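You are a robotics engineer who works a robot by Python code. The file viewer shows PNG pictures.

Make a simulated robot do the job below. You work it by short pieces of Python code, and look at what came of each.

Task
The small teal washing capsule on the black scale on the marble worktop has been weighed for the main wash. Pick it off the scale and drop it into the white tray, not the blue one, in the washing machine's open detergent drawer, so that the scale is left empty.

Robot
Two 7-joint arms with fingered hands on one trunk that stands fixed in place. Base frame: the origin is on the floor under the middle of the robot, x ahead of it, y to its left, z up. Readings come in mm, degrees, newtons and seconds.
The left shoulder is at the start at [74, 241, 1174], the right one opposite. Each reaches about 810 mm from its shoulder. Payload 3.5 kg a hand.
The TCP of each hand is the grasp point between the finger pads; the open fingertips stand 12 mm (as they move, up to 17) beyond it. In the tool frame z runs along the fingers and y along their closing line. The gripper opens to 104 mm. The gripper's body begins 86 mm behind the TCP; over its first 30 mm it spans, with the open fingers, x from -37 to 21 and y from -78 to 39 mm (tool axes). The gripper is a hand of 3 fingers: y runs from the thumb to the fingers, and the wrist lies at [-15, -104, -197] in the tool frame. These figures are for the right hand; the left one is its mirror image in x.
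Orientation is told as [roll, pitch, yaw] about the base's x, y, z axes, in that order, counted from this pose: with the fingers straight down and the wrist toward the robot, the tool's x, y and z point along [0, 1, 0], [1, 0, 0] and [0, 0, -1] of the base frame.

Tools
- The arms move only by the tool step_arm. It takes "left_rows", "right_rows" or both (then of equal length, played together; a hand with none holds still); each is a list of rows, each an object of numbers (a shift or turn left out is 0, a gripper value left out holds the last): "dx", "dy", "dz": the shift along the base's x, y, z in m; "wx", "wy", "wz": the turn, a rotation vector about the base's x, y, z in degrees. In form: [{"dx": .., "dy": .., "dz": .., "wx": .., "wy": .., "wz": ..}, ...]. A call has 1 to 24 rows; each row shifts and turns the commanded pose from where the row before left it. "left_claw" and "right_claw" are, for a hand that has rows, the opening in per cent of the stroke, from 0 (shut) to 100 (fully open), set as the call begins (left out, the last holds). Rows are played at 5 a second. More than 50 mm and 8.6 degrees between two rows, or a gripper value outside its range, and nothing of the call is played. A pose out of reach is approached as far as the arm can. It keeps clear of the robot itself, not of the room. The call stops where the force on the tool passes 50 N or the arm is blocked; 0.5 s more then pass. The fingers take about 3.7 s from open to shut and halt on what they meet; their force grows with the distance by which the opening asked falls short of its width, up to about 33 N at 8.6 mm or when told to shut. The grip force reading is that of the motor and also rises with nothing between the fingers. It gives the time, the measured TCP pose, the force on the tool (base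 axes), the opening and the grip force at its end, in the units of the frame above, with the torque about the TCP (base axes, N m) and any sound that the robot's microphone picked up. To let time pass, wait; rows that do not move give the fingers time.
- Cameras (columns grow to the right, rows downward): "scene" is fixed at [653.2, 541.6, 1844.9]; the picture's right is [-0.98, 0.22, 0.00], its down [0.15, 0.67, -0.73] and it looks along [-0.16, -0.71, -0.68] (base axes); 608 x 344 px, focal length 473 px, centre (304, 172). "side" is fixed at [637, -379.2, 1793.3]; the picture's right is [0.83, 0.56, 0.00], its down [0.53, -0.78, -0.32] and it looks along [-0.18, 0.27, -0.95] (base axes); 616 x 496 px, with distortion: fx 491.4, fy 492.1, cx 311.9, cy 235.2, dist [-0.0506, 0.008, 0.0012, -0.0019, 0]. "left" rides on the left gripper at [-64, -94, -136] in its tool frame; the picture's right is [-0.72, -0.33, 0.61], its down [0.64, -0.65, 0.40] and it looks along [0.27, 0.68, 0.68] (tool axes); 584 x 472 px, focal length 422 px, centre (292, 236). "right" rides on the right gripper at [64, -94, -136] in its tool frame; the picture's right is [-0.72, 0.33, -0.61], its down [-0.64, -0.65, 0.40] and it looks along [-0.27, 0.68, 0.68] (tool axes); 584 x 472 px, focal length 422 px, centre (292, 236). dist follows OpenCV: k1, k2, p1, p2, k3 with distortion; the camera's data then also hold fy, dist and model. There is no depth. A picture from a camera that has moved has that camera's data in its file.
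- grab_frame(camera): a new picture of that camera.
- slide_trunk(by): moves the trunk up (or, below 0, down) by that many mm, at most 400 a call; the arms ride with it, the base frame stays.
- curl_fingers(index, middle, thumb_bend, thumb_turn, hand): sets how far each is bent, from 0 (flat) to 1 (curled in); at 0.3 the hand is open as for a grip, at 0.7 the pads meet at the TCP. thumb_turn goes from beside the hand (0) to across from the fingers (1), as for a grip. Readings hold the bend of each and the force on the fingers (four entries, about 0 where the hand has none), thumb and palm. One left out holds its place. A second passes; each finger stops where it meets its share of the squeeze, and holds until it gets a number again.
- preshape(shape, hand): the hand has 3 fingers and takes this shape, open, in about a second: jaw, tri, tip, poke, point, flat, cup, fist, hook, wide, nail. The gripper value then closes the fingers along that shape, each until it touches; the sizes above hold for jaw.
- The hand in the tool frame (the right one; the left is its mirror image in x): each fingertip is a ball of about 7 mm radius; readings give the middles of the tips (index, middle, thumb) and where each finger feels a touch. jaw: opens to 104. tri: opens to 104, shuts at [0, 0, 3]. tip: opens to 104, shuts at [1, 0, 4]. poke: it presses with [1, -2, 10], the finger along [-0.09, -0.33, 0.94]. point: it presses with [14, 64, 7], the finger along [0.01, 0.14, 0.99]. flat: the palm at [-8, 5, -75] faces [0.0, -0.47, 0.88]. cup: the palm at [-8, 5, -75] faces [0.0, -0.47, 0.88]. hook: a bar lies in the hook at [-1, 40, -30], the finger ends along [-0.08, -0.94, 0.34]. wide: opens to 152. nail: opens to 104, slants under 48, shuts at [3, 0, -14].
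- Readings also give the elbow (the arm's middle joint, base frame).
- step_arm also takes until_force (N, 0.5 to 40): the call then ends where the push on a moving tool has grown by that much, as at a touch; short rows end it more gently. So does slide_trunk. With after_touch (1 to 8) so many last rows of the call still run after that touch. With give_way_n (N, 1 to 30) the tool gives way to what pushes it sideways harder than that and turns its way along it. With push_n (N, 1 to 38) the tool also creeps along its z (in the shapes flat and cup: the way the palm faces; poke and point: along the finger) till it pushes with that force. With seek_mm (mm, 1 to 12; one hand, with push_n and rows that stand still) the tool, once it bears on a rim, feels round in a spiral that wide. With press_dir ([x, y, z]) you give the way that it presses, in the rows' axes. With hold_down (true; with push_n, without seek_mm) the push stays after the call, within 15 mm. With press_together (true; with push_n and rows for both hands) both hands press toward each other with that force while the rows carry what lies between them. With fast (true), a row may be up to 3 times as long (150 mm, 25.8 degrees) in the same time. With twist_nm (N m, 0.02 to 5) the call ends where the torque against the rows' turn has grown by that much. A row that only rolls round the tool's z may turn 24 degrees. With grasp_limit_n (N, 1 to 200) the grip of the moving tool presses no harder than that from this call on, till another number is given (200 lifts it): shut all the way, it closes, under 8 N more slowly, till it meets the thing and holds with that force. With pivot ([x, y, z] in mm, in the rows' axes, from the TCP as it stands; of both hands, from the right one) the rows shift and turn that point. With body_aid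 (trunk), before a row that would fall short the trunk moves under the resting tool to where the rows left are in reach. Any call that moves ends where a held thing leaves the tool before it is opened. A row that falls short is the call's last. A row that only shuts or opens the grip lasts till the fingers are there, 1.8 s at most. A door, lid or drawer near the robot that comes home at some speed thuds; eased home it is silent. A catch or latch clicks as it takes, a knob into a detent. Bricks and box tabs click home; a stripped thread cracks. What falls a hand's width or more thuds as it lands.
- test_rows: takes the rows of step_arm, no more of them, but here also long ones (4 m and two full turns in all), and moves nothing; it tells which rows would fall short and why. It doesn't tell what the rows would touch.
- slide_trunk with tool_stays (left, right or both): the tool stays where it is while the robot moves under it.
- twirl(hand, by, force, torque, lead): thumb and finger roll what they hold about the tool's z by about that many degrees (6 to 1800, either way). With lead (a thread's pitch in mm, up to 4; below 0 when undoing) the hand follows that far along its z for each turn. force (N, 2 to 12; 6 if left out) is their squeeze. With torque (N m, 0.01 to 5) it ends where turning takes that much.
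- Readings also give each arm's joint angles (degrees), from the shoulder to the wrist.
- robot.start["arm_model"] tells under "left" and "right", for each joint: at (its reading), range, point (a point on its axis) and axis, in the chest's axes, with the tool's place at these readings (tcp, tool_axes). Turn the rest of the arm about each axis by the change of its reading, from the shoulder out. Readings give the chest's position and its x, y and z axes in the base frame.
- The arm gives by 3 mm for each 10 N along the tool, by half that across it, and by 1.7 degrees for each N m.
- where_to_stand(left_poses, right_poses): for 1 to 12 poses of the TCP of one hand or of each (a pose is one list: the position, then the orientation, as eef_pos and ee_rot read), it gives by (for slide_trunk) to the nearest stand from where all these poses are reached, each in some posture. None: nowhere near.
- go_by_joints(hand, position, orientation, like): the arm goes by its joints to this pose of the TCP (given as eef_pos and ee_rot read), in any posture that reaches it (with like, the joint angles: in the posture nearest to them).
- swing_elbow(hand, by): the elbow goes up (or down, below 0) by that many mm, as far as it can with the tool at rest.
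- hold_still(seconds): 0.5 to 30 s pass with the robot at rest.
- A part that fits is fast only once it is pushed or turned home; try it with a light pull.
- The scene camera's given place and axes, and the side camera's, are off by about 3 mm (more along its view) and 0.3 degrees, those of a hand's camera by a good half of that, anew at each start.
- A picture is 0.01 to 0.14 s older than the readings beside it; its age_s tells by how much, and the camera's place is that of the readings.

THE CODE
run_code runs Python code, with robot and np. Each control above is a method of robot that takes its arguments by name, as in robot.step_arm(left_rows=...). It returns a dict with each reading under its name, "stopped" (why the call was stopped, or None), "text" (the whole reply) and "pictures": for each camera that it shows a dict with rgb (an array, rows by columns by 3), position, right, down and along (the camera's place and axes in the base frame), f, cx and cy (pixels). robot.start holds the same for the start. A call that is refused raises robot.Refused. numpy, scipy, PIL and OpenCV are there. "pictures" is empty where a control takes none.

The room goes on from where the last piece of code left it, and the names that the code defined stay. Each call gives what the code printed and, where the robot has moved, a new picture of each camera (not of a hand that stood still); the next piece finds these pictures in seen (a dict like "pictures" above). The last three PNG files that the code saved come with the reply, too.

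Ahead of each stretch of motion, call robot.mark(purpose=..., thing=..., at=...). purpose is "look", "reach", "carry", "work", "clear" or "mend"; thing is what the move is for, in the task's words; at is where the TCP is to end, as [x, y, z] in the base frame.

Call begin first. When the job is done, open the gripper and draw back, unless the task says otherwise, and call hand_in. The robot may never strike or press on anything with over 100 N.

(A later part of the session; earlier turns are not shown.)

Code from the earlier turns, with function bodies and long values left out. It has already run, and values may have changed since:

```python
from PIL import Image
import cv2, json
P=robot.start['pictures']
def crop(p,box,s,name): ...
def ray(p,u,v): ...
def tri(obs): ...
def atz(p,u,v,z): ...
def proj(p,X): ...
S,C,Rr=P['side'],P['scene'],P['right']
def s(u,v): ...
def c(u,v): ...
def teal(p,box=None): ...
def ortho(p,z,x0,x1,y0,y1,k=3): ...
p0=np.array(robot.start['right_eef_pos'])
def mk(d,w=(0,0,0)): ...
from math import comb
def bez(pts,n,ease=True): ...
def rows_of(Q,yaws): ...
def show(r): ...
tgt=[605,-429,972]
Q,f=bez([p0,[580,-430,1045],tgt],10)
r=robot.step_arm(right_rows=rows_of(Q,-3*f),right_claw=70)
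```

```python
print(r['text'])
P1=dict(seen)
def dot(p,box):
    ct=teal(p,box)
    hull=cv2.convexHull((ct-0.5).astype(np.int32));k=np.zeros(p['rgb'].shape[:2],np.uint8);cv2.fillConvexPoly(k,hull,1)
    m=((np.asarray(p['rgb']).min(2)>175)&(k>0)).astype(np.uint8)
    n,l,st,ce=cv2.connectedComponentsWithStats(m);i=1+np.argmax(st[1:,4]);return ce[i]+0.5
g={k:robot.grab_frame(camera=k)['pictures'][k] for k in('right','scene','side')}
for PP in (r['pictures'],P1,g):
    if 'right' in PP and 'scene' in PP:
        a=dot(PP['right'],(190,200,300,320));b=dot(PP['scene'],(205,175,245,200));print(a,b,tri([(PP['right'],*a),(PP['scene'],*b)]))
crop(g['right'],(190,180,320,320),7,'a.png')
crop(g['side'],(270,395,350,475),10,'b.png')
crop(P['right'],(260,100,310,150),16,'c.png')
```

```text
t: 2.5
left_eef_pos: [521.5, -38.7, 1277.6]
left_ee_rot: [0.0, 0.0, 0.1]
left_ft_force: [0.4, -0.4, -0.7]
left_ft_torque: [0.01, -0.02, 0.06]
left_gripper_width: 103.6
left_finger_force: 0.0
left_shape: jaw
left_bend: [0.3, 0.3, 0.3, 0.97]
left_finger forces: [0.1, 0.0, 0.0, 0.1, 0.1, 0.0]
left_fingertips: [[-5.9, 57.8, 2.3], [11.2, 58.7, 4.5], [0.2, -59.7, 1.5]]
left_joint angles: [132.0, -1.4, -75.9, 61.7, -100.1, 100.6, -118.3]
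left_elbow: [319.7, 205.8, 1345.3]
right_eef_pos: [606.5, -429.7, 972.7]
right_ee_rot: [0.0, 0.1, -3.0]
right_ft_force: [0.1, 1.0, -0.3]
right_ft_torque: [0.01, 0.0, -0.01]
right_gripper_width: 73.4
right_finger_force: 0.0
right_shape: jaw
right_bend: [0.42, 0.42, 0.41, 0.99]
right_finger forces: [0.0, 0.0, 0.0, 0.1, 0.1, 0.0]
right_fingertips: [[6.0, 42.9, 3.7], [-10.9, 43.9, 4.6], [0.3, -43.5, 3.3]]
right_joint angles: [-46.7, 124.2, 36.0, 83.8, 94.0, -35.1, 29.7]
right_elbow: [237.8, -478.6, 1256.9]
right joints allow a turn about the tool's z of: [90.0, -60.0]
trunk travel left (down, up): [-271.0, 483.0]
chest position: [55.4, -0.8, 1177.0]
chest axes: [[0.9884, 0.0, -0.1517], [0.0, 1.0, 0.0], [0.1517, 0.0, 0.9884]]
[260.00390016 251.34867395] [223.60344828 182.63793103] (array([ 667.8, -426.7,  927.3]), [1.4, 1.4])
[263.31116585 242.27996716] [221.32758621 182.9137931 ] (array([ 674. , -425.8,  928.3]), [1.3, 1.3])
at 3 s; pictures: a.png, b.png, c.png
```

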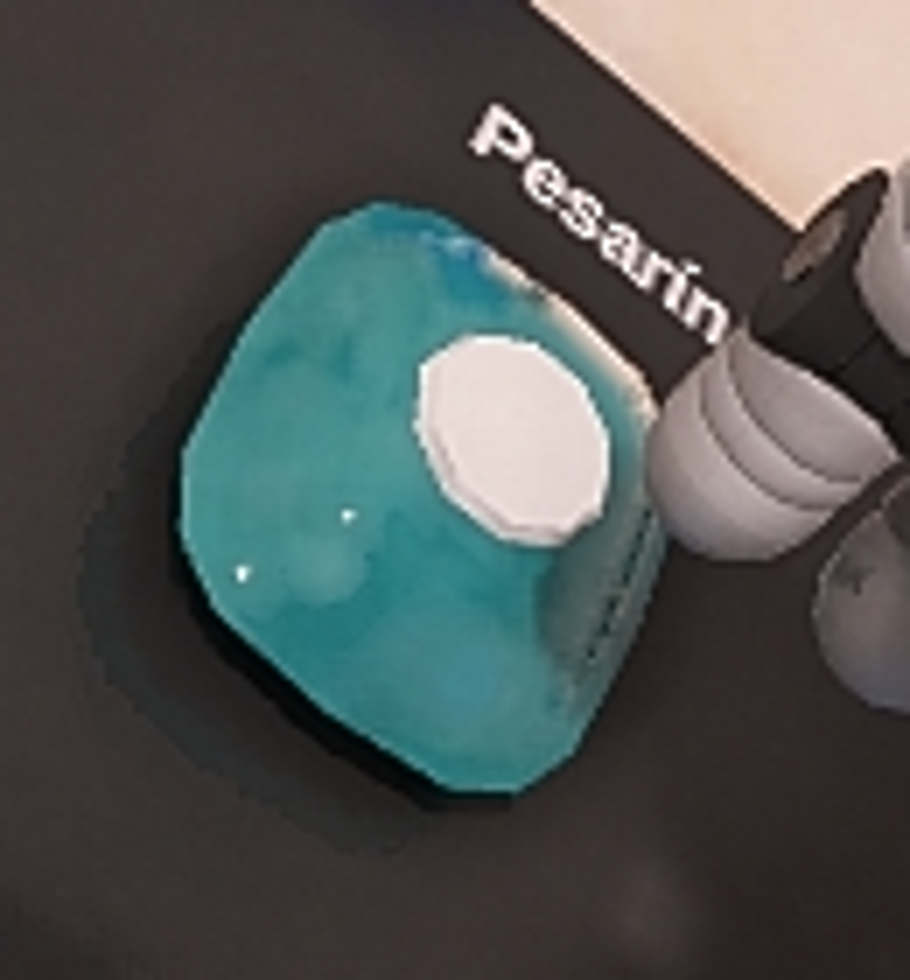

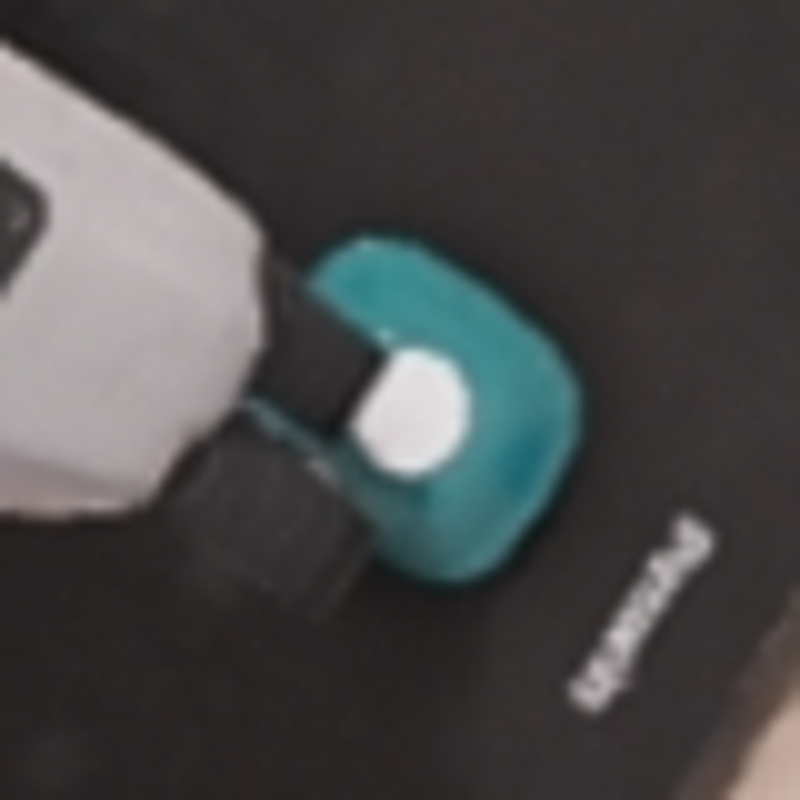

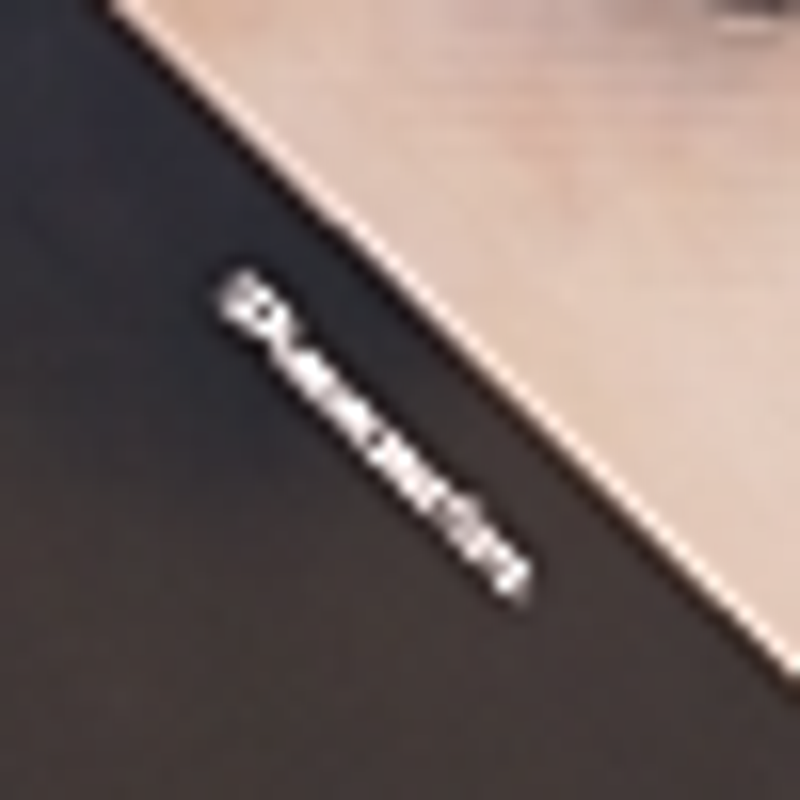

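```python
g2={}
for k in('right','scene','side'):
    q=robot.grab_frame(camera=k);g2[k]=q['pictures'][k];print(q.get('t'))
a=dot(g2['right'],(190,180,320,320));b=dot(g2['scene'],(205,175,245,200));print(a,b,tri([(g2['right'],*a),(g2['scene'],*b)]))
sd=(270+40.9,395+41.1)
print('3cam',tri([(g2['right'],*a),(g2['scene'],*b),(S,*sd)]),'R,S',tri([(g2['right'],*a),(S,*sd)]))
lg1=(g['right'],190+603/7,180+228/7);lg0=(Rr,260+374/16,100+437/16);lgs=(S,270+64.2,395+61.4);lgc=(C,180+146/6,130+357/6)
print('logo',tri([lg1,lg0]),tri([lg1,lgs]),tri([lg1,lgc]),tri([lg1,lg0,lgs,lgc]))
for z in (915,918,921):
    pts=np.array([atz(g2['right'],u,v,z)[:2] for u,v in teal(g2['right'],(190,180,320,320))],np.float32)
    print(z,cv2.minAreaRect(pts))
Image.fromarray(np.hstack([ortho(g2['right'],919,630,740,-470,-380,6),ortho(g2['side'],919,630,740,-470,-380,6)])).save('a.png')
```

```text
None
None
None
[263.31553398 242.40776699] [221.3 183. ] (array([ 674.2, -425.9,  927.9]), [1.4, 1.4])
3cam (array([ 669.7, -423.3,  931.7]), [2.8, 4.3, 4.9]) R,S (array([ 664.5, -422.5,  940.6]), [0.0, 0.0])
logo (array([ 720.3, -432.1,  909.5]), [0.7, 0.7]) (array([ 714.5, -429.4,  916.1]), [1.1, 1.1]) (array([ 723.3, -433. ,  905.9]), [1.2, 1.2]) (array([ 719.4, -430.5,  909.3]), [2.4, 1.1, 4.3, 3.6])
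915 ((677.3513793945312, -427.3962097167969), (53.05003356933594, 43.66655349731445), 2.990391492843628)
918 ((674.9015502929688, -426.3349609375), (52.3613166809082, 42.94529342651367), 3.1150145530700684)
921 ((672.400390625, -425.3554382324219), (51.545684814453125, 42.346439361572266), 3.0663578510284424)
at 3 s; pictures: a.png
```

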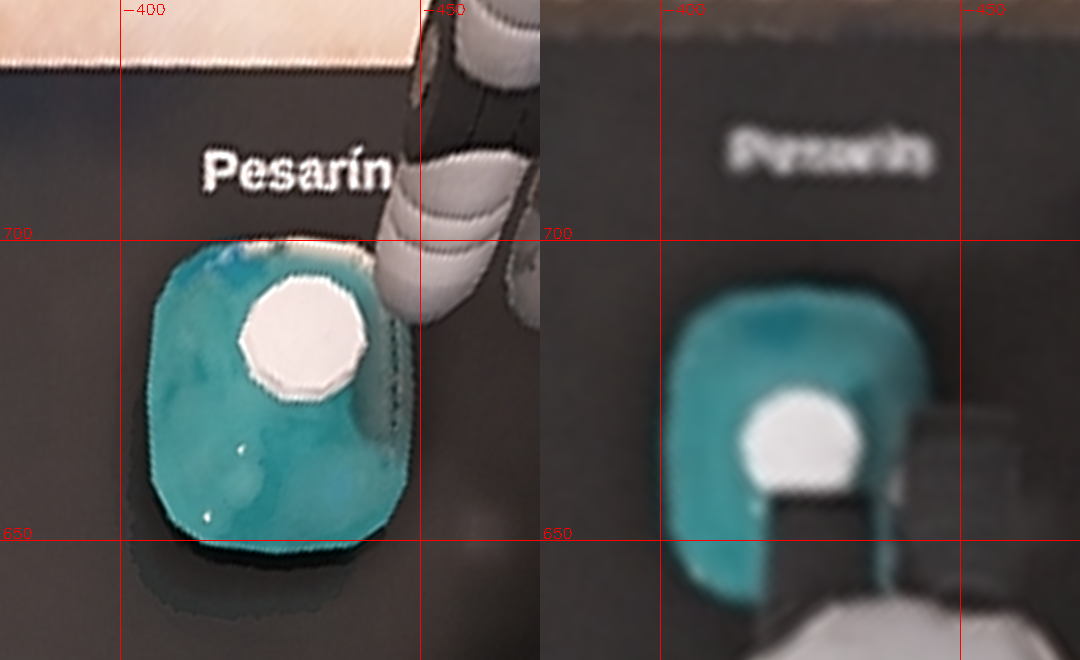

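```python
cur=np.array(r['right_eef_pos'])
robot.mark(purpose='reach',thing='teal washing capsule',at=[672,-424.5,923.5])
Q,f=bez([cur,[668,-424.8,970],[672,-424.5,948]],5)
r=robot.step_arm(right_rows=rows_of(Q,-3+1*f))
print(r['right_eef_pos'],r['stopped'])
h=robot.grab_frame(camera='right')['pictures']['right']
u,v=proj(h,[671,-425.5,932])[0].astype(int)
d=dot(h,(u-70,v-60,u+60,v+80));X=atz(h,*d,932);print(X,tri([(h,*d),(g2['right'],*a)]))
if np.linalg.norm(X[:2]-[671,-425.5])<4:
    cur=np.array(r['right_eef_pos'])
    Q,f=bez([cur,[672,-424.5,923.5]],5,False)
    r=robot.step_arm(right_rows=rows_of(Q,0*f),until_force=3)
show(r)
```

```text
[671.0, -423.2, 947.4] None
[ 673.5 -423.4  932. ] (array([ 679.7, -428.3,  922.7]), [0.7, 0.7])
stopped None
t 5.6
right_eef_pos [671.5, -426.8, 924.6]
right_ee_rot [0.0, -0.1, -2.0]
right_ft_force [0.0, 0.0, -0.4]
right_ft_torque [0.0, 0.03, 0.02]
right_gripper_width 73.4
right_finger_force 0.0
right_shape jaw
right_bend [0.42, 0.42, 0.41, 0.99]
right_finger forces [0.0, 0.0, 0.0, 0.1, 0.0, 0.1]
right_fingertips [[6.0, 42.9, 3.7], [-10.9, 43.9, 4.6], [0.3, -43.5, 3.3]]
right_joint angles [-66.9, 135.7, 46.5, 59.0, 109.3, -31.6, 12.9]
right_elbow [302.1, -439.0, 1213.9]
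chest position [55.4, -0.8, 1177.0]
at 6 s; pictures: scene, right, side
```

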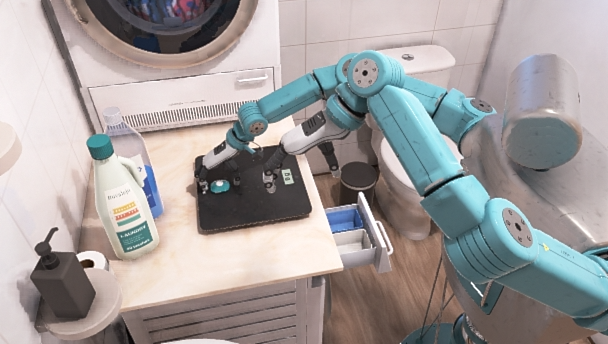

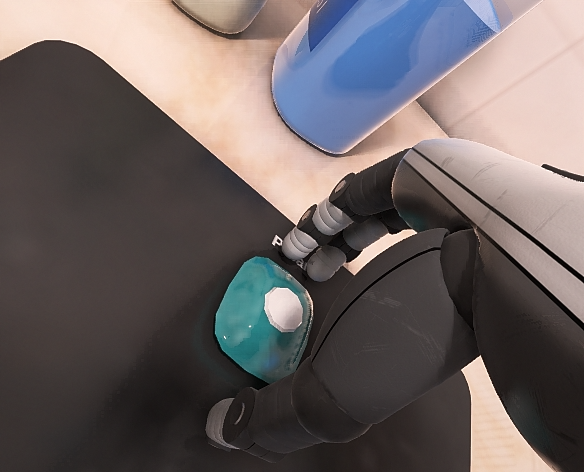

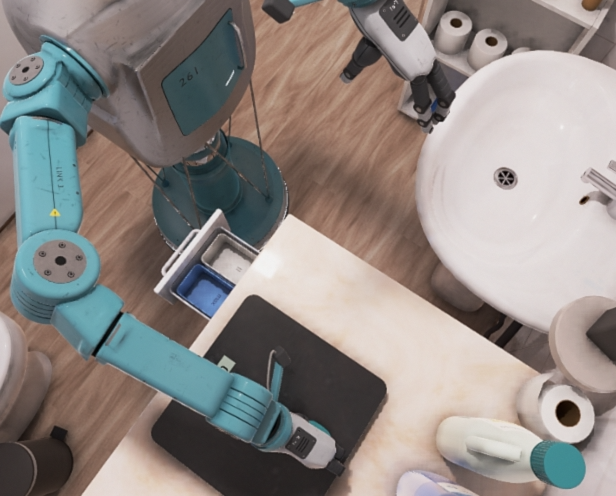

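```python
h2=robot.grab_frame(camera='right')['pictures']['right'];c2=robot.grab_frame(camera='scene')['pictures']['scene']
crop(h2,(190,210,370,460),5,'a.png');crop(c2,(185,140,265,210),13,'b.png')
im=np.asarray(h2['rgb']).astype(int)
m=((im[...,0]>110)&(im[...,0]>=im[...,1]-5)).astype(np.uint8);k=np.zeros_like(m);k[283:337,260:305]=1
n,l,st,ce=cv2.connectedComponentsWithStats(m*k);d2=ce[1+np.argmax(st[1:,4])]+.5
print(d2,tri([(h2,*d2),(g2['right'],*a)]),tri([(h2,*d2),(g2['scene'],*b)]))
Image.fromarray(np.hstack([ortho(g2['right'],910,630,760,-470,-380,6),ortho(h2,910,630,760,-470,-380,6)])).save('c.png')
```

```text
[283.7904725  309.28931061] (array([ 677.4, -428. ,  926.5]), [0.5, 0.5]) (array([ 674.3, -425.4,  929. ]), [1.9, 1.9])
at 6 s; pictures: a.png, b.png, c.png
```

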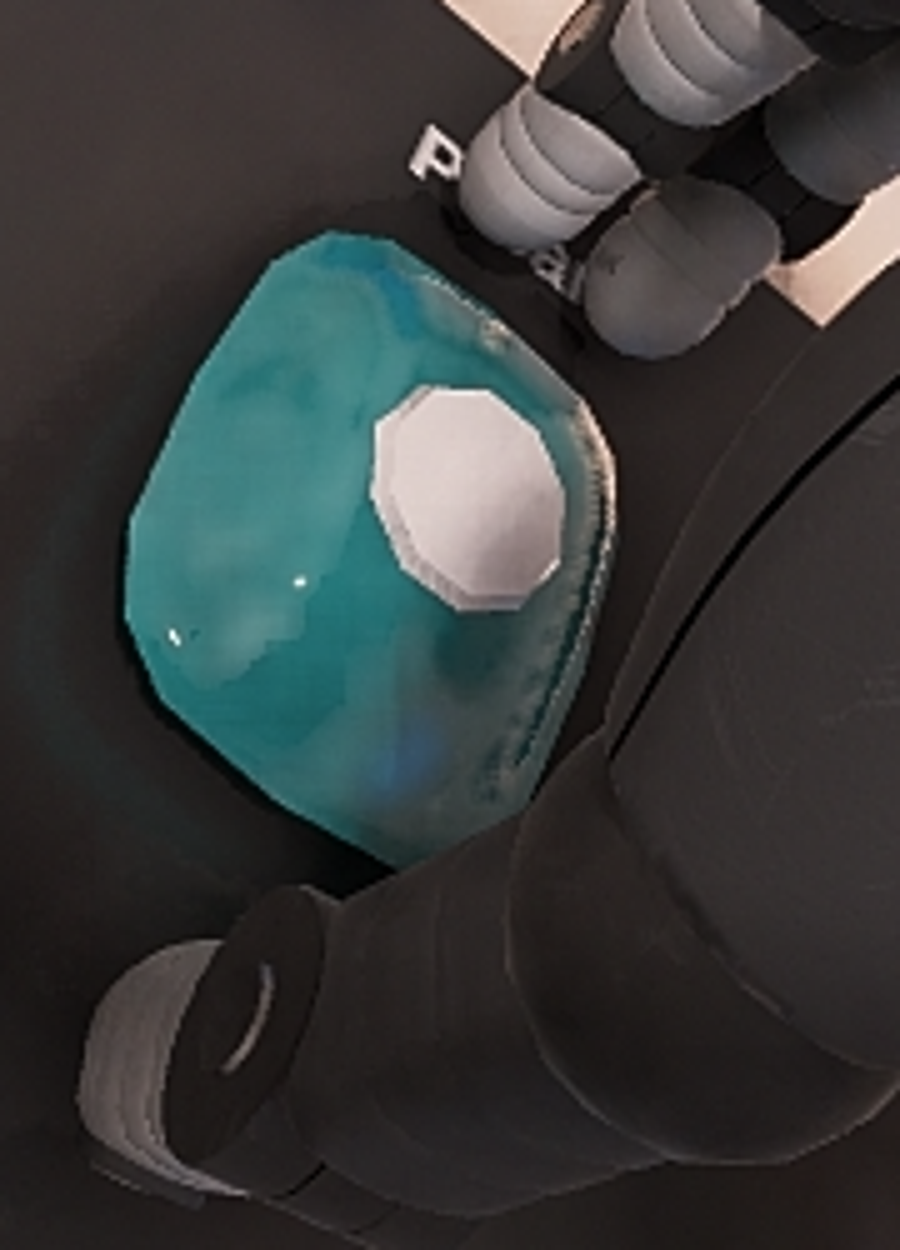

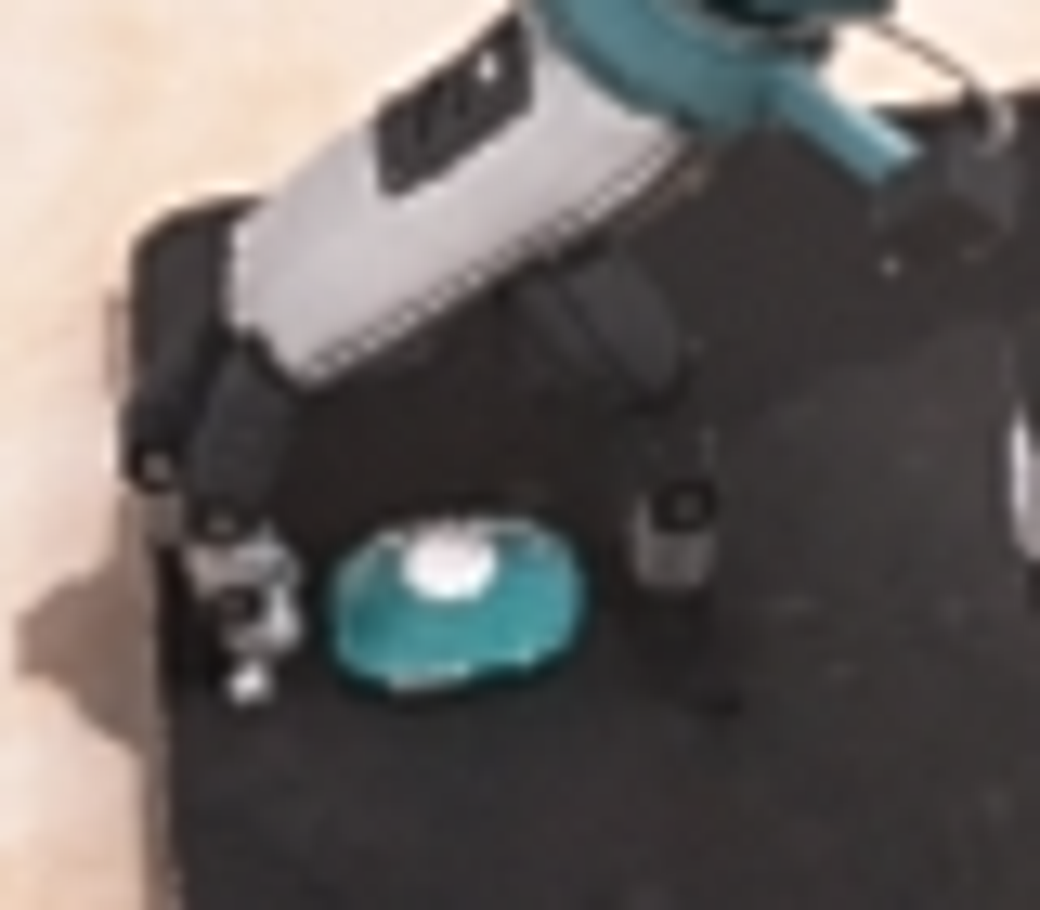

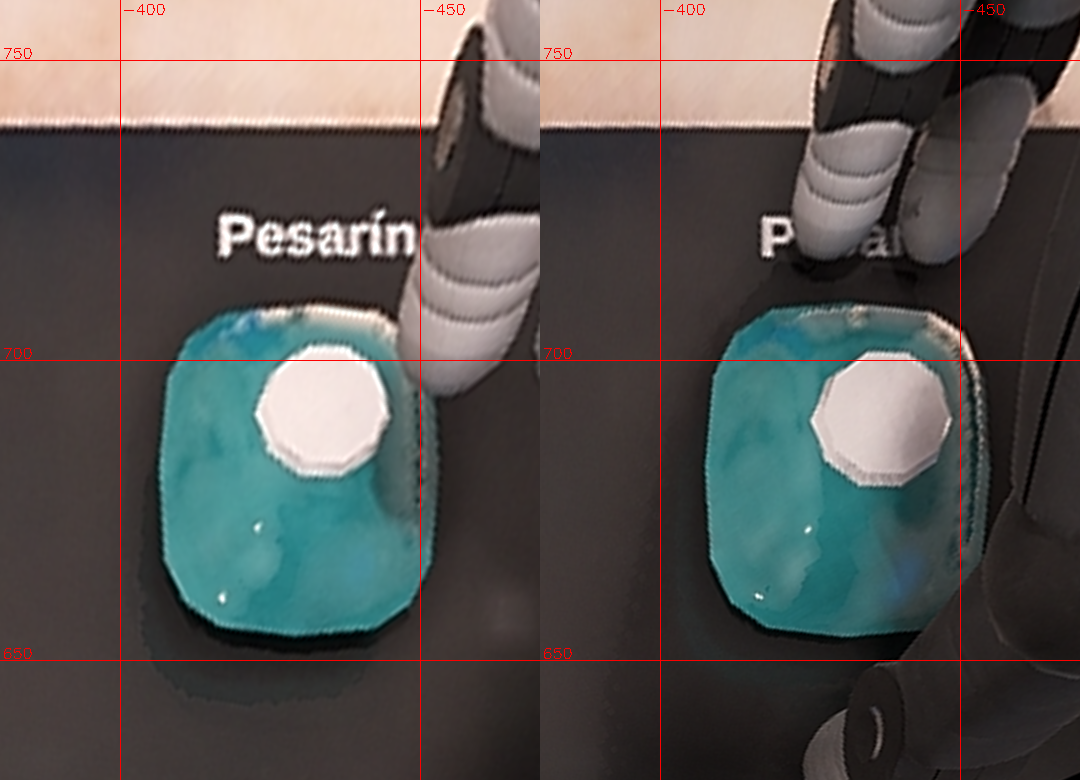

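```python
robot.mark(purpose='reach',thing='teal washing capsule',at=[674,-426,919.5])
r=robot.step_arm(right_rows=[mk([2.5,1,-2])]+[mk([0,0,-1.2])]*5+[mk([0,0,0.8])],until_force=2,after_touch=1)
show(r)
```

```text
stopped None
t 7.4
right_eef_pos [674.1, -424.9, 923.1]
right_ee_rot [0.0, -0.1, -2.0]
right_ft_force [0.2, -0.5, 0.2]
right_ft_torque [0.0, -0.04, -0.01]
right_gripper_width 73.7
right_finger_force 0.0
right_shape jaw
right_bend [0.42, 0.42, 0.41, 0.99]
right_finger forces [0.0, 0.0, 0.0, 0.1, 0.0, 0.0]
right_fingertips [[6.0, 42.9, 3.7], [-11.1, 44.5, 3.9], [0.3, -43.5, 3.3]]
right_joint angles [-66.7, 137.2, 44.0, 57.8, 112.8, -30.4, 11.5]
right_elbow [306.0, -430.5, 1217.1]
chest position [55.3, -0.8, 1177.6]
at 7 s; pictures: scene, side
```

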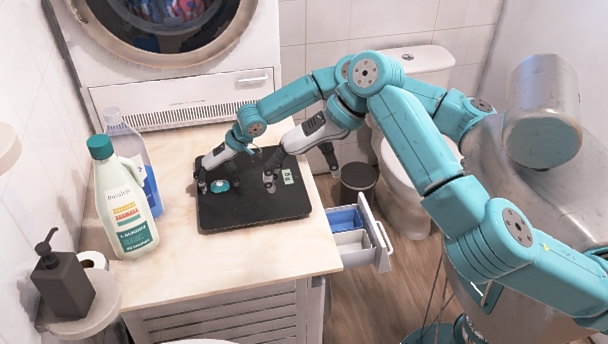

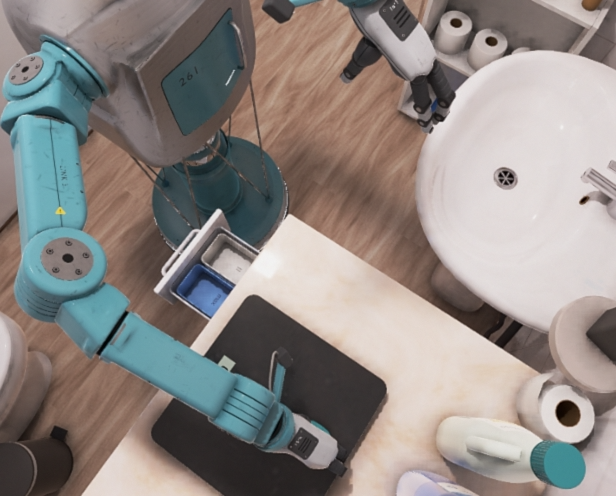

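```python
print([l for l in r['text'].split('\n') if not l.startswith(('left_','right_'))])
robot.mark(purpose='reach',thing='teal washing capsule',at=[674,-425,922.5])
r=robot.step_arm(right_rows=[mk([0,0,-0.6])]+[mk([0,0,0])]*5,right_claw=0,grasp_limit_n=6)
show(r)
print([l for l in r['text'].split('\n') if not l.startswith(('left_','right_'))])
```

```text
['t: 7.4', "right joints allow a turn about the tool's z of: [40.0, 0.0]", 'a touch in row 5; it went on from row 7', 'trunk travel left (down, up): [-272.0, 482.0]', 'chest position: [55.3, -0.8, 1177.6]', 'chest axes: [[0.9885, 0.0, -0.1512], [0.0, 1.0, 0.0], [0.1512, 0.0, 0.9885]]']
stopped None
t 10.4
right_eef_pos [676.1, -424.4, 921.3]
right_ee_rot [0.0, -0.1, -2.0]
right_ft_force [-0.5, -0.3, 0.3]
right_mean force [0.04, -0.32, 1.0]
right_ft_torque [-0.01, -0.02, -0.01]
right_gripper_width 37.3
right_finger_force 6.0
right_shape jaw
right_bend [0.58, 0.58, 0.52, 1.0]
right_finger forces [4.4, 2.4, 0.0, 0.0, 6.7, 0.1]
right_fingertips [[6.1, 21.4, 3.6], [-11.2, 22.5, 4.3], [0.2, -32.3, 2.0]]
right_touch [[7.0, 18.3, 5.2], [-10.9, 17.8, 3.7], [1.1, -26.7, 4.2]]
right_joint angles [-66.8, 137.2, 44.0, 57.7, 112.8, -30.3, 11.5]
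right_elbow [308.5, -429.8, 1213.7]
chest position [55.2, -0.8, 1177.6]
['t: 10.4', "right joints allow a turn about the tool's z of: [40.0, 0.0]", 'trunk travel left (down, up): [-272.0, 482.0]', 'chest position: [55.2, -0.8, 1177.6]', 'chest axes: [[0.9885, 0.0, -0.1512], [0.0, 1.0, 0.0], [0.1512, 0.0, 0.9885]]']
at 10 s; pictures: scene, right, side
```

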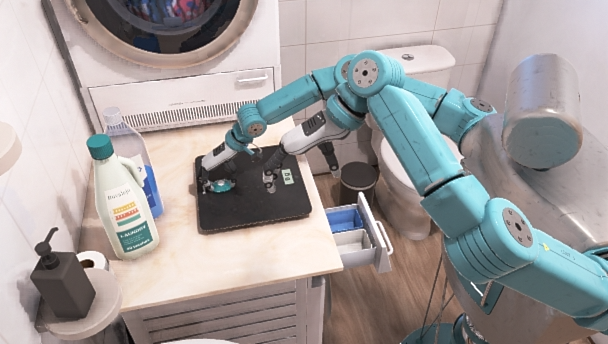

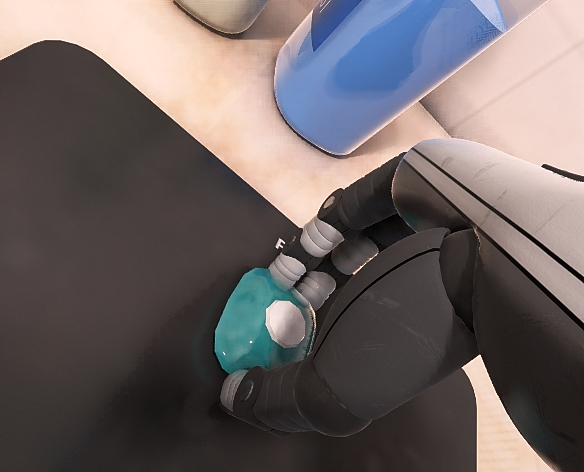

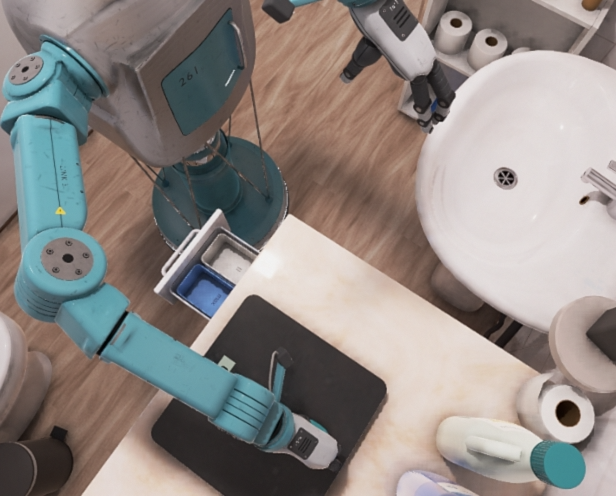

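```python
cur=np.array(r['right_eef_pos'])
tgt=[655,-416,962]
Q,f=bez([cur,cur+[0,0,33],tgt],5)
rows=rows_of(Q,0*f)
print(robot.test_rows(right_rows=rows)['text'])
robot.mark(purpose='carry',thing='teal washing capsule',at=tgt)
r=robot.step_arm(right_rows=rows)
show(r)
```

```text
every row is in reach
right fingertips at the last pose, as now bent (base frame): [[676.0, -411.0, 958.0], [676.0, -428.0, 958.0], [622.0, -415.0, 959.0]]
stopped None
t 11.8
right_eef_pos [654.0, -416.5, 960.8]
right_ee_rot [0.0, -0.2, -2.1]
right_ft_force [-0.6, 0.2, -1.4]
right_ft_torque [-0.02, 0.04, 0.04]
right_gripper_width 37.3
right_finger_force 5.5
right_shape jaw
right_bend [0.58, 0.58, 0.52, 1.0]
right_finger forces [3.9, 2.3, 0.0, 0.0, 6.3, 0.2]
right_fingertips [[6.1, 21.4, 3.6], [-11.2, 22.5, 4.3], [0.2, -32.3, 2.0]]
right_touch [[5.8, 17.1, 3.6], [-10.9, 17.8, 4.5], [0.5, -25.9, 2.3]]
right_joint angles [-56.0, 133.9, 38.6, 69.3, 106.7, -32.0, 20.2]
right_elbow [286.2, -446.8, 1249.0]
chest position [55.2, -0.8, 1177.6]
at 12 s; pictures: scene, right, side
```

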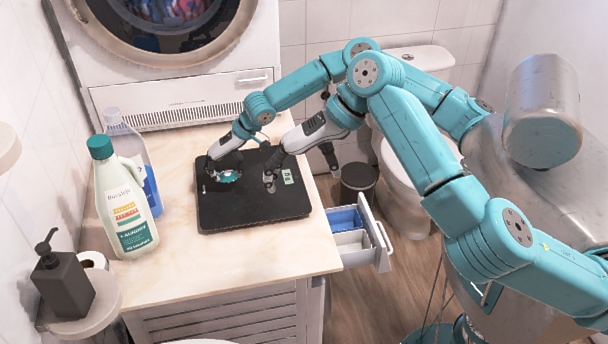

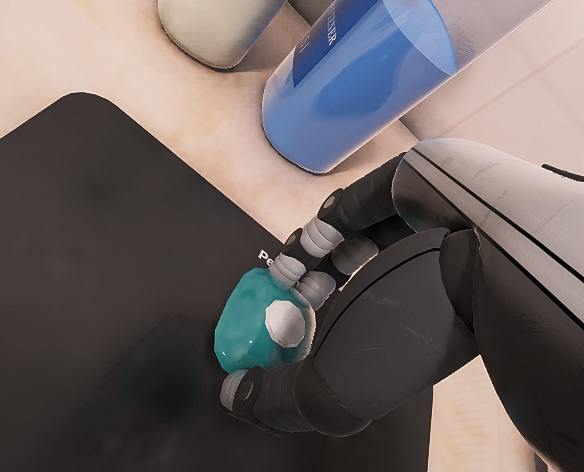

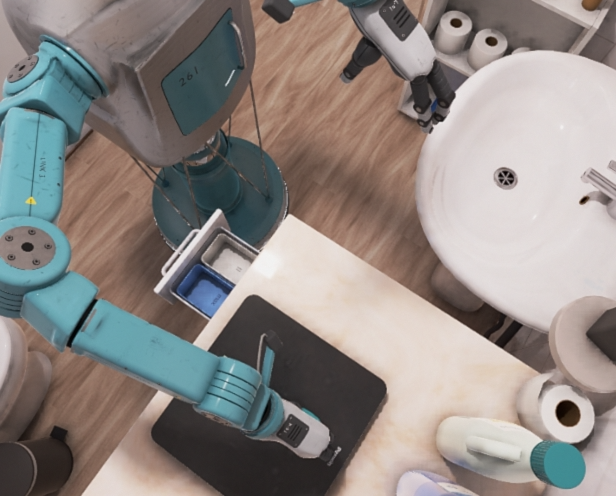

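```python
cur=np.array(r['right_eef_pos'])
tgt=[340,-238,880]
Q,f=bez([cur,[470,-305,975],[335,-238,975],[338,-238,965],tgt],16)
yaw=-2+62*np.clip(f/0.88,0,1)
rows=rows_of(Q,yaw)
print(np.c_[Q,yaw].round(0))
print(robot.test_rows(right_rows=rows+[mk([0,0,-60])])['text'])
```

```text
[[ 654. -416.  961.   -2.]
 [ 645. -411.  961.   -0.]
 [ 628. -401.  963.    3.]
 [ 602. -385.  964.    8.]
 [ 576. -370.  966.   13.]
 [ 550. -355.  968.   18.]
 [ 523. -340.  969.   23.]
 [ 497. -325.  970.   28.]
 [ 471. -310.  970.   33.]
 [ 444. -295.  970.   38.]
 [ 417. -281.  969.   43.]
 [ 391. -267.  966.   48.]
 [ 365. -253.  959.   53.]
 [ 345. -242.  940.   58.]
 [ 340. -238.  910.   60.]
 [ 340. -238.  890.   60.]
 [ 340. -238.  880.   60.]]
every row is in reach
right fingertips at the last pose, as now bent (base frame): [[345.0, -215.0, 817.0], [361.0, -223.0, 817.0], [324.0, -265.0, 818.0]]
at 12 s; pictures: scene, side
```

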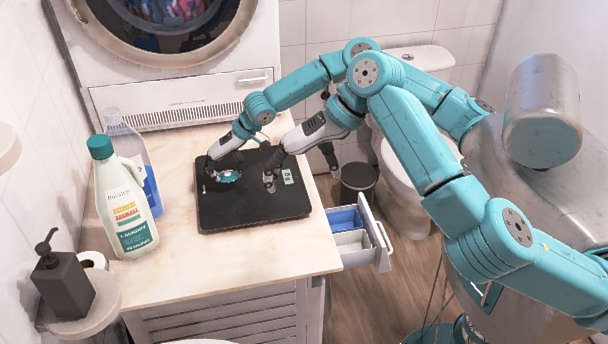

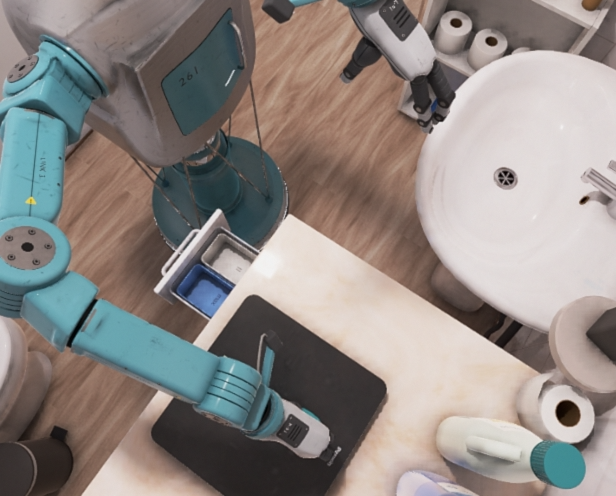

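```python
robot.mark(purpose='carry',thing='teal washing capsule to the white tray',at=tgt)
r=robot.step_arm(right_rows=rows)
show(r)
print([l for l in r['text'].split('\n') if not l.startswith(('left_','right_'))])
```

```text
stopped None
t 15.5
right_eef_pos [338.3, -238.4, 880.0]
right_ee_rot [0.0, -0.1, 59.9]
right_ft_force [-0.1, 0.1, -0.3]
right_ft_torque [0.01, -0.03, -0.03]
right_gripper_width 37.3
right_finger_force 6.0
right_shape jaw
right_bend [0.58, 0.58, 0.52, 1.0]
right_finger forces [4.3, 1.9, 0.0, 0.0, 6.1, 0.0]
right_fingertips [[6.1, 21.4, 3.6], [-11.2, 22.5, 4.3], [0.7, -31.5, 3.2]]
right_touch [[6.7, 16.9, 3.8], [-11.0, 18.0, 3.7], [0.8, -26.0, 3.1]]
right_joint angles [-37.7, 102.6, 17.9, 137.9, 74.9, -27.1, -2.3]
right_elbow [150.3, -532.0, 1207.9]
chest position [55.6, -0.8, 1177.1]
['t: 15.5', "right joints allow a turn about the tool's z of: [10.0, 0.0]", 'trunk travel left (down, up): [-272.0, 482.0]', 'chest position: [55.6, -0.8, 1177.1]', 'chest axes: [[0.9884, 0.0, -0.1519], [0.0, 1.0, 0.0], [0.1519, 0.0, 0.9884]]']
at 16 s; pictures: scene, right, side
```

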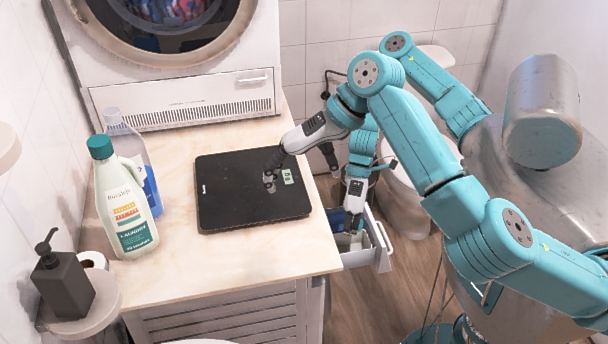

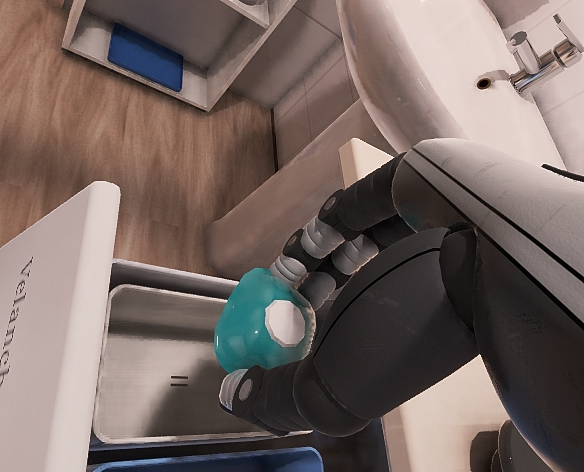

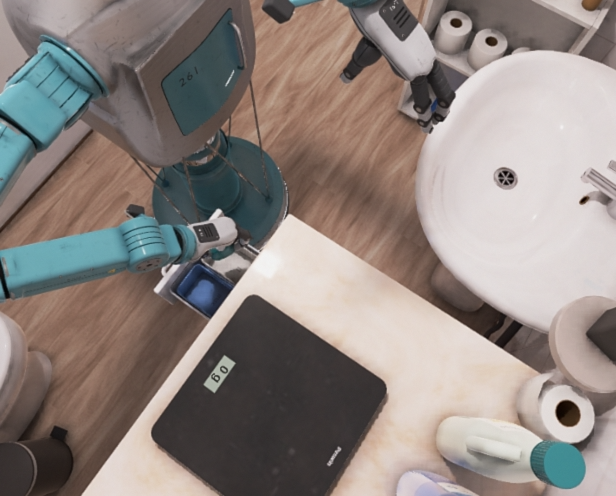

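```python
h3=robot.grab_frame(camera='right')['pictures']['right']
print('FL',tri([(h3,108,284),s(482,250)]),'FR',tri([(h3,92,444),s(358,415),c(520,472)]),'II',tri([(h3,179,381),s(594,475)]))
print('wall',tri([(h3,113,261),s(487,225),c(600,625)]),'counter',tri([(h3,354,139),s(897,140),c(347,772)]))
Image.fromarray(ortho(h3,809,250,440,-310,-160,5)).save('a.png')
```

```text
FL (array([ 287.9, -206.9,  819.9]), [3.0, 3.0]) FR (array([ 290.5, -275.1,  810.4]), [2.8, 5.8, 4.4]) II (array([ 352.1, -240.7,  762.2]), [1.4, 1.4])
wall (array([ 288.1, -196.4,  819.4]), [2.1, 5.5, 4.0]) counter (array([ 406. , -111.4,  884.9]), [3.6, 5.9, 3.2])
at 16 s; pictures: a.png
```

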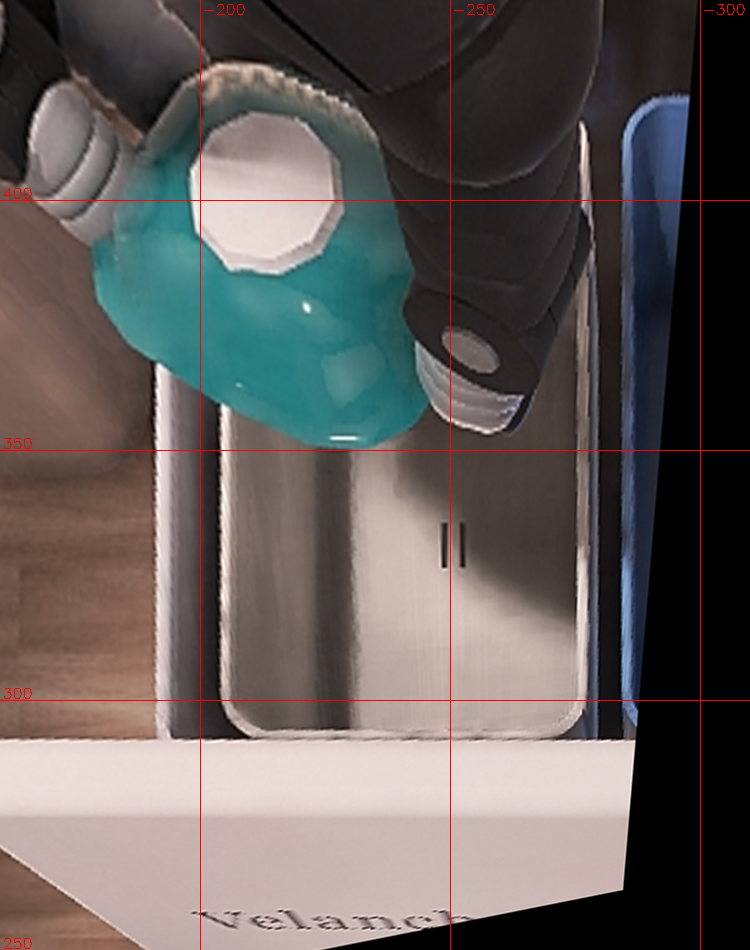

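```python
cur=np.array(r['right_eef_pos'])
tgt=[338.5,-239,823]
Q,f=bez([cur,tgt],6)
robot.mark(purpose='carry',thing='teal washing capsule to the white tray',at=tgt)
r=robot.step_arm(right_rows=rows_of(Q,0*f))
show(r)
```

```text
stopped None
t 17.2
right_eef_pos [338.4, -238.6, 823.4]
right_ee_rot [0.0, -0.2, 59.8]
right_ft_force [0.0, 0.6, -0.8]
right_ft_torque [0.01, -0.02, 0.03]
right_gripper_width 37.0
right_finger_force 5.9
right_shape jaw
right_bend [0.58, 0.58, 0.52, 1.0]
right_finger forces [4.2, 2.6, 0.0, 0.0, 6.7, 0.1]
right_fingertips [[6.1, 21.4, 3.6], [-11.2, 22.5, 4.3], [0.5, -31.8, 2.7]]
right_touch [[5.1, 16.5, 4.2], [-11.4, 17.6, 3.5], [-0.7, -26.1, 2.2]]
right_joint angles [-57.1, 109.0, 24.0, 132.0, 53.3, -17.0, 14.4]
right_elbow [183.9, -520.8, 1196.6]
chest position [55.0, 0.5, 1177.7]
at 17 s; pictures: scene, right, side
```

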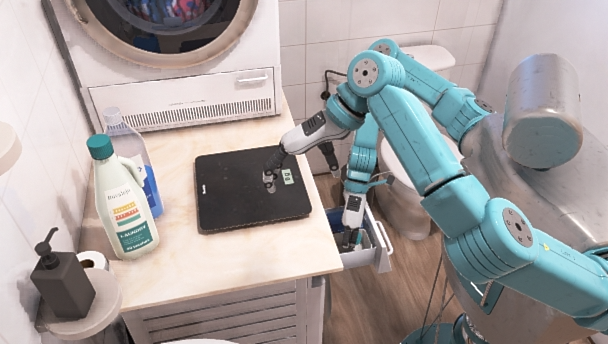

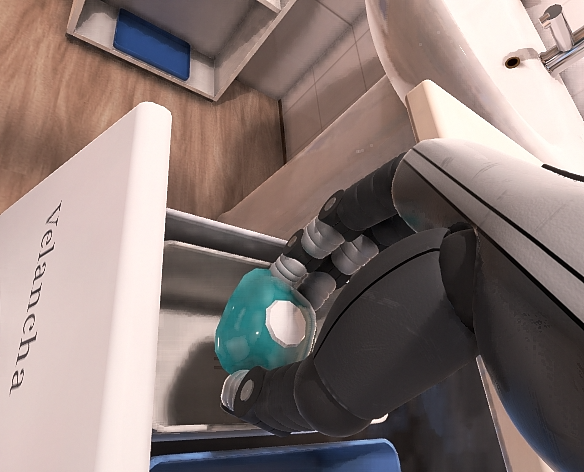

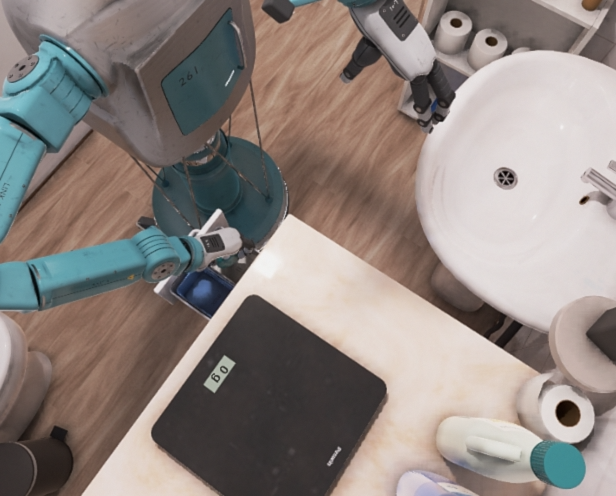

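```python
robot.mark(purpose='clear',thing='teal washing capsule',at=tgt)
r=robot.step_arm(right_rows=[mk([0,0,0])],right_claw=50)
show(r)
print([l for l in r['text'].split('\n') if not l.startswith(('left_','right_'))])
```

```text
stopped None
t 18.5
right_eef_pos [338.4, -238.6, 823.6]
right_ee_rot [0.0, -0.2, 59.8]
right_ft_force [0.0, 0.4, 1.4]
right_mean force [0.09, -0.15, 0.03]
right_ft_torque [0.0, -0.02, -0.04]
right_gripper_width 52.0
right_finger_force 0.1
right_shape jaw
right_bend [0.5, 0.5, 0.51, 1.0]
right_finger forces [0.0, 0.0, 0.0, 0.1, 0.1, 0.0]
right_fingertips [[5.5, 33.0, 4.3], [-11.1, 32.7, 4.1], [-0.3, -35.0, 2.9]]
right_joint angles [-57.0, 108.9, 24.0, 132.0, 53.4, -17.1, 14.3]
right_elbow [183.9, -520.8, 1196.6]
chest position [55.1, 0.5, 1177.6]
['t: 18.5', "right joints allow a turn about the tool's z of: [10.0, -20.0]", 'trunk travel left (down, up): [-272.0, 482.0]', 'chest position: [55.1, 0.5, 1177.6]', 'chest axes: [[0.9885, 0.0, -0.151], [0.0, 1.0, 0.0], [0.151, 0.0, 0.9885]]']
at 19 s; pictures: scene, right, side
```

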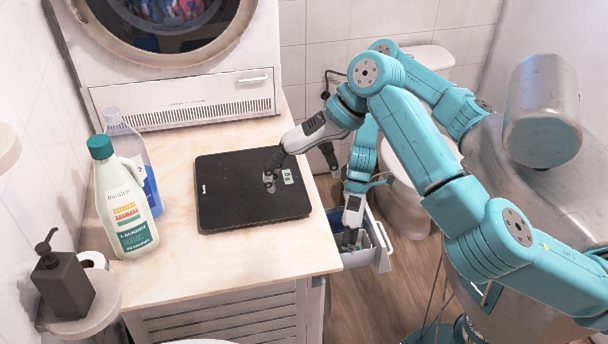

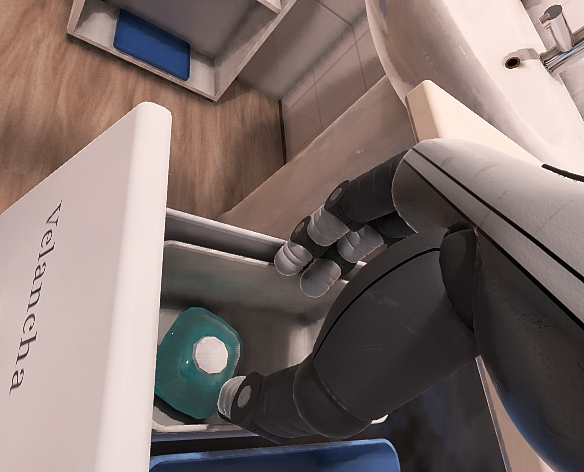

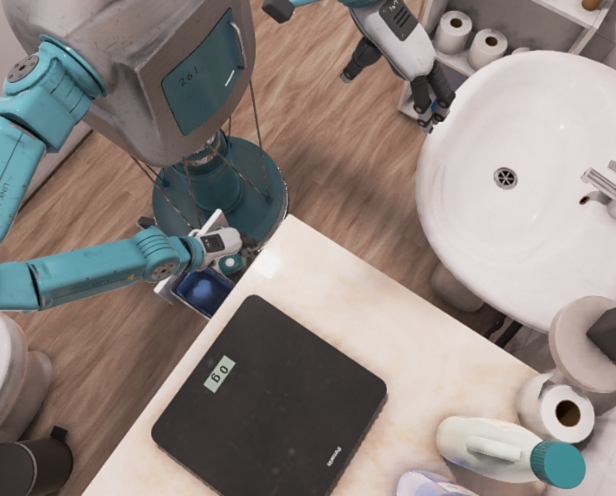

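```python
cur=np.array(r['right_eef_pos'])
tgt=[342,-285,990]
Q,f=bez([cur,cur+[0,-2,115],tgt],7,False)
rows=rows_of(Q,0*f)
t=robot.test_rows(right_rows=rows)['text'];print(t)
if 'every row is in reach' in t:
    robot.mark(purpose='clear',thing='white tray',at=tgt)
    r=robot.step_arm(right_rows=rows,right_claw=100)
    show(r)
    e=robot.grab_frame(camera='side')['pictures']['side']
    crop(e,(140,190,320,340),6,'a.png')
```

```text
every row is in reach
right fingertips at the last pose, as now bent (base frame): [[355.0, -253.0, 987.0], [369.0, -261.0, 987.0], [326.0, -315.0, 988.0]]
stopped None
t 20.5
right_eef_pos [342.0, -283.7, 990.4]
right_ee_rot [-0.1, -0.2, 59.9]
right_ft_force [0.6, -0.9, 0.5]
right_ft_torque [-0.02, 0.02, -0.03]
right_gripper_width 101.9
right_finger_force 0.0
right_shape jaw
right_bend [0.31, 0.3, 0.33, 0.97]
right_finger forces [0.0, 0.0, 0.1, 0.0, 0.0, 0.0]
right_fingertips [[6.1, 59.2, 2.3], [-11.3, 58.2, 3.9], [-0.3, -58.9, 2.1]]
right_joint angles [21.5, 110.1, -20.7, 136.4, 119.4, -37.7, -33.3]
right_elbow [79.0, -526.7, 1273.2]
chest position [55.1, 0.5, 1177.8]
at 21 s; pictures: scene, right, side, a.png
```

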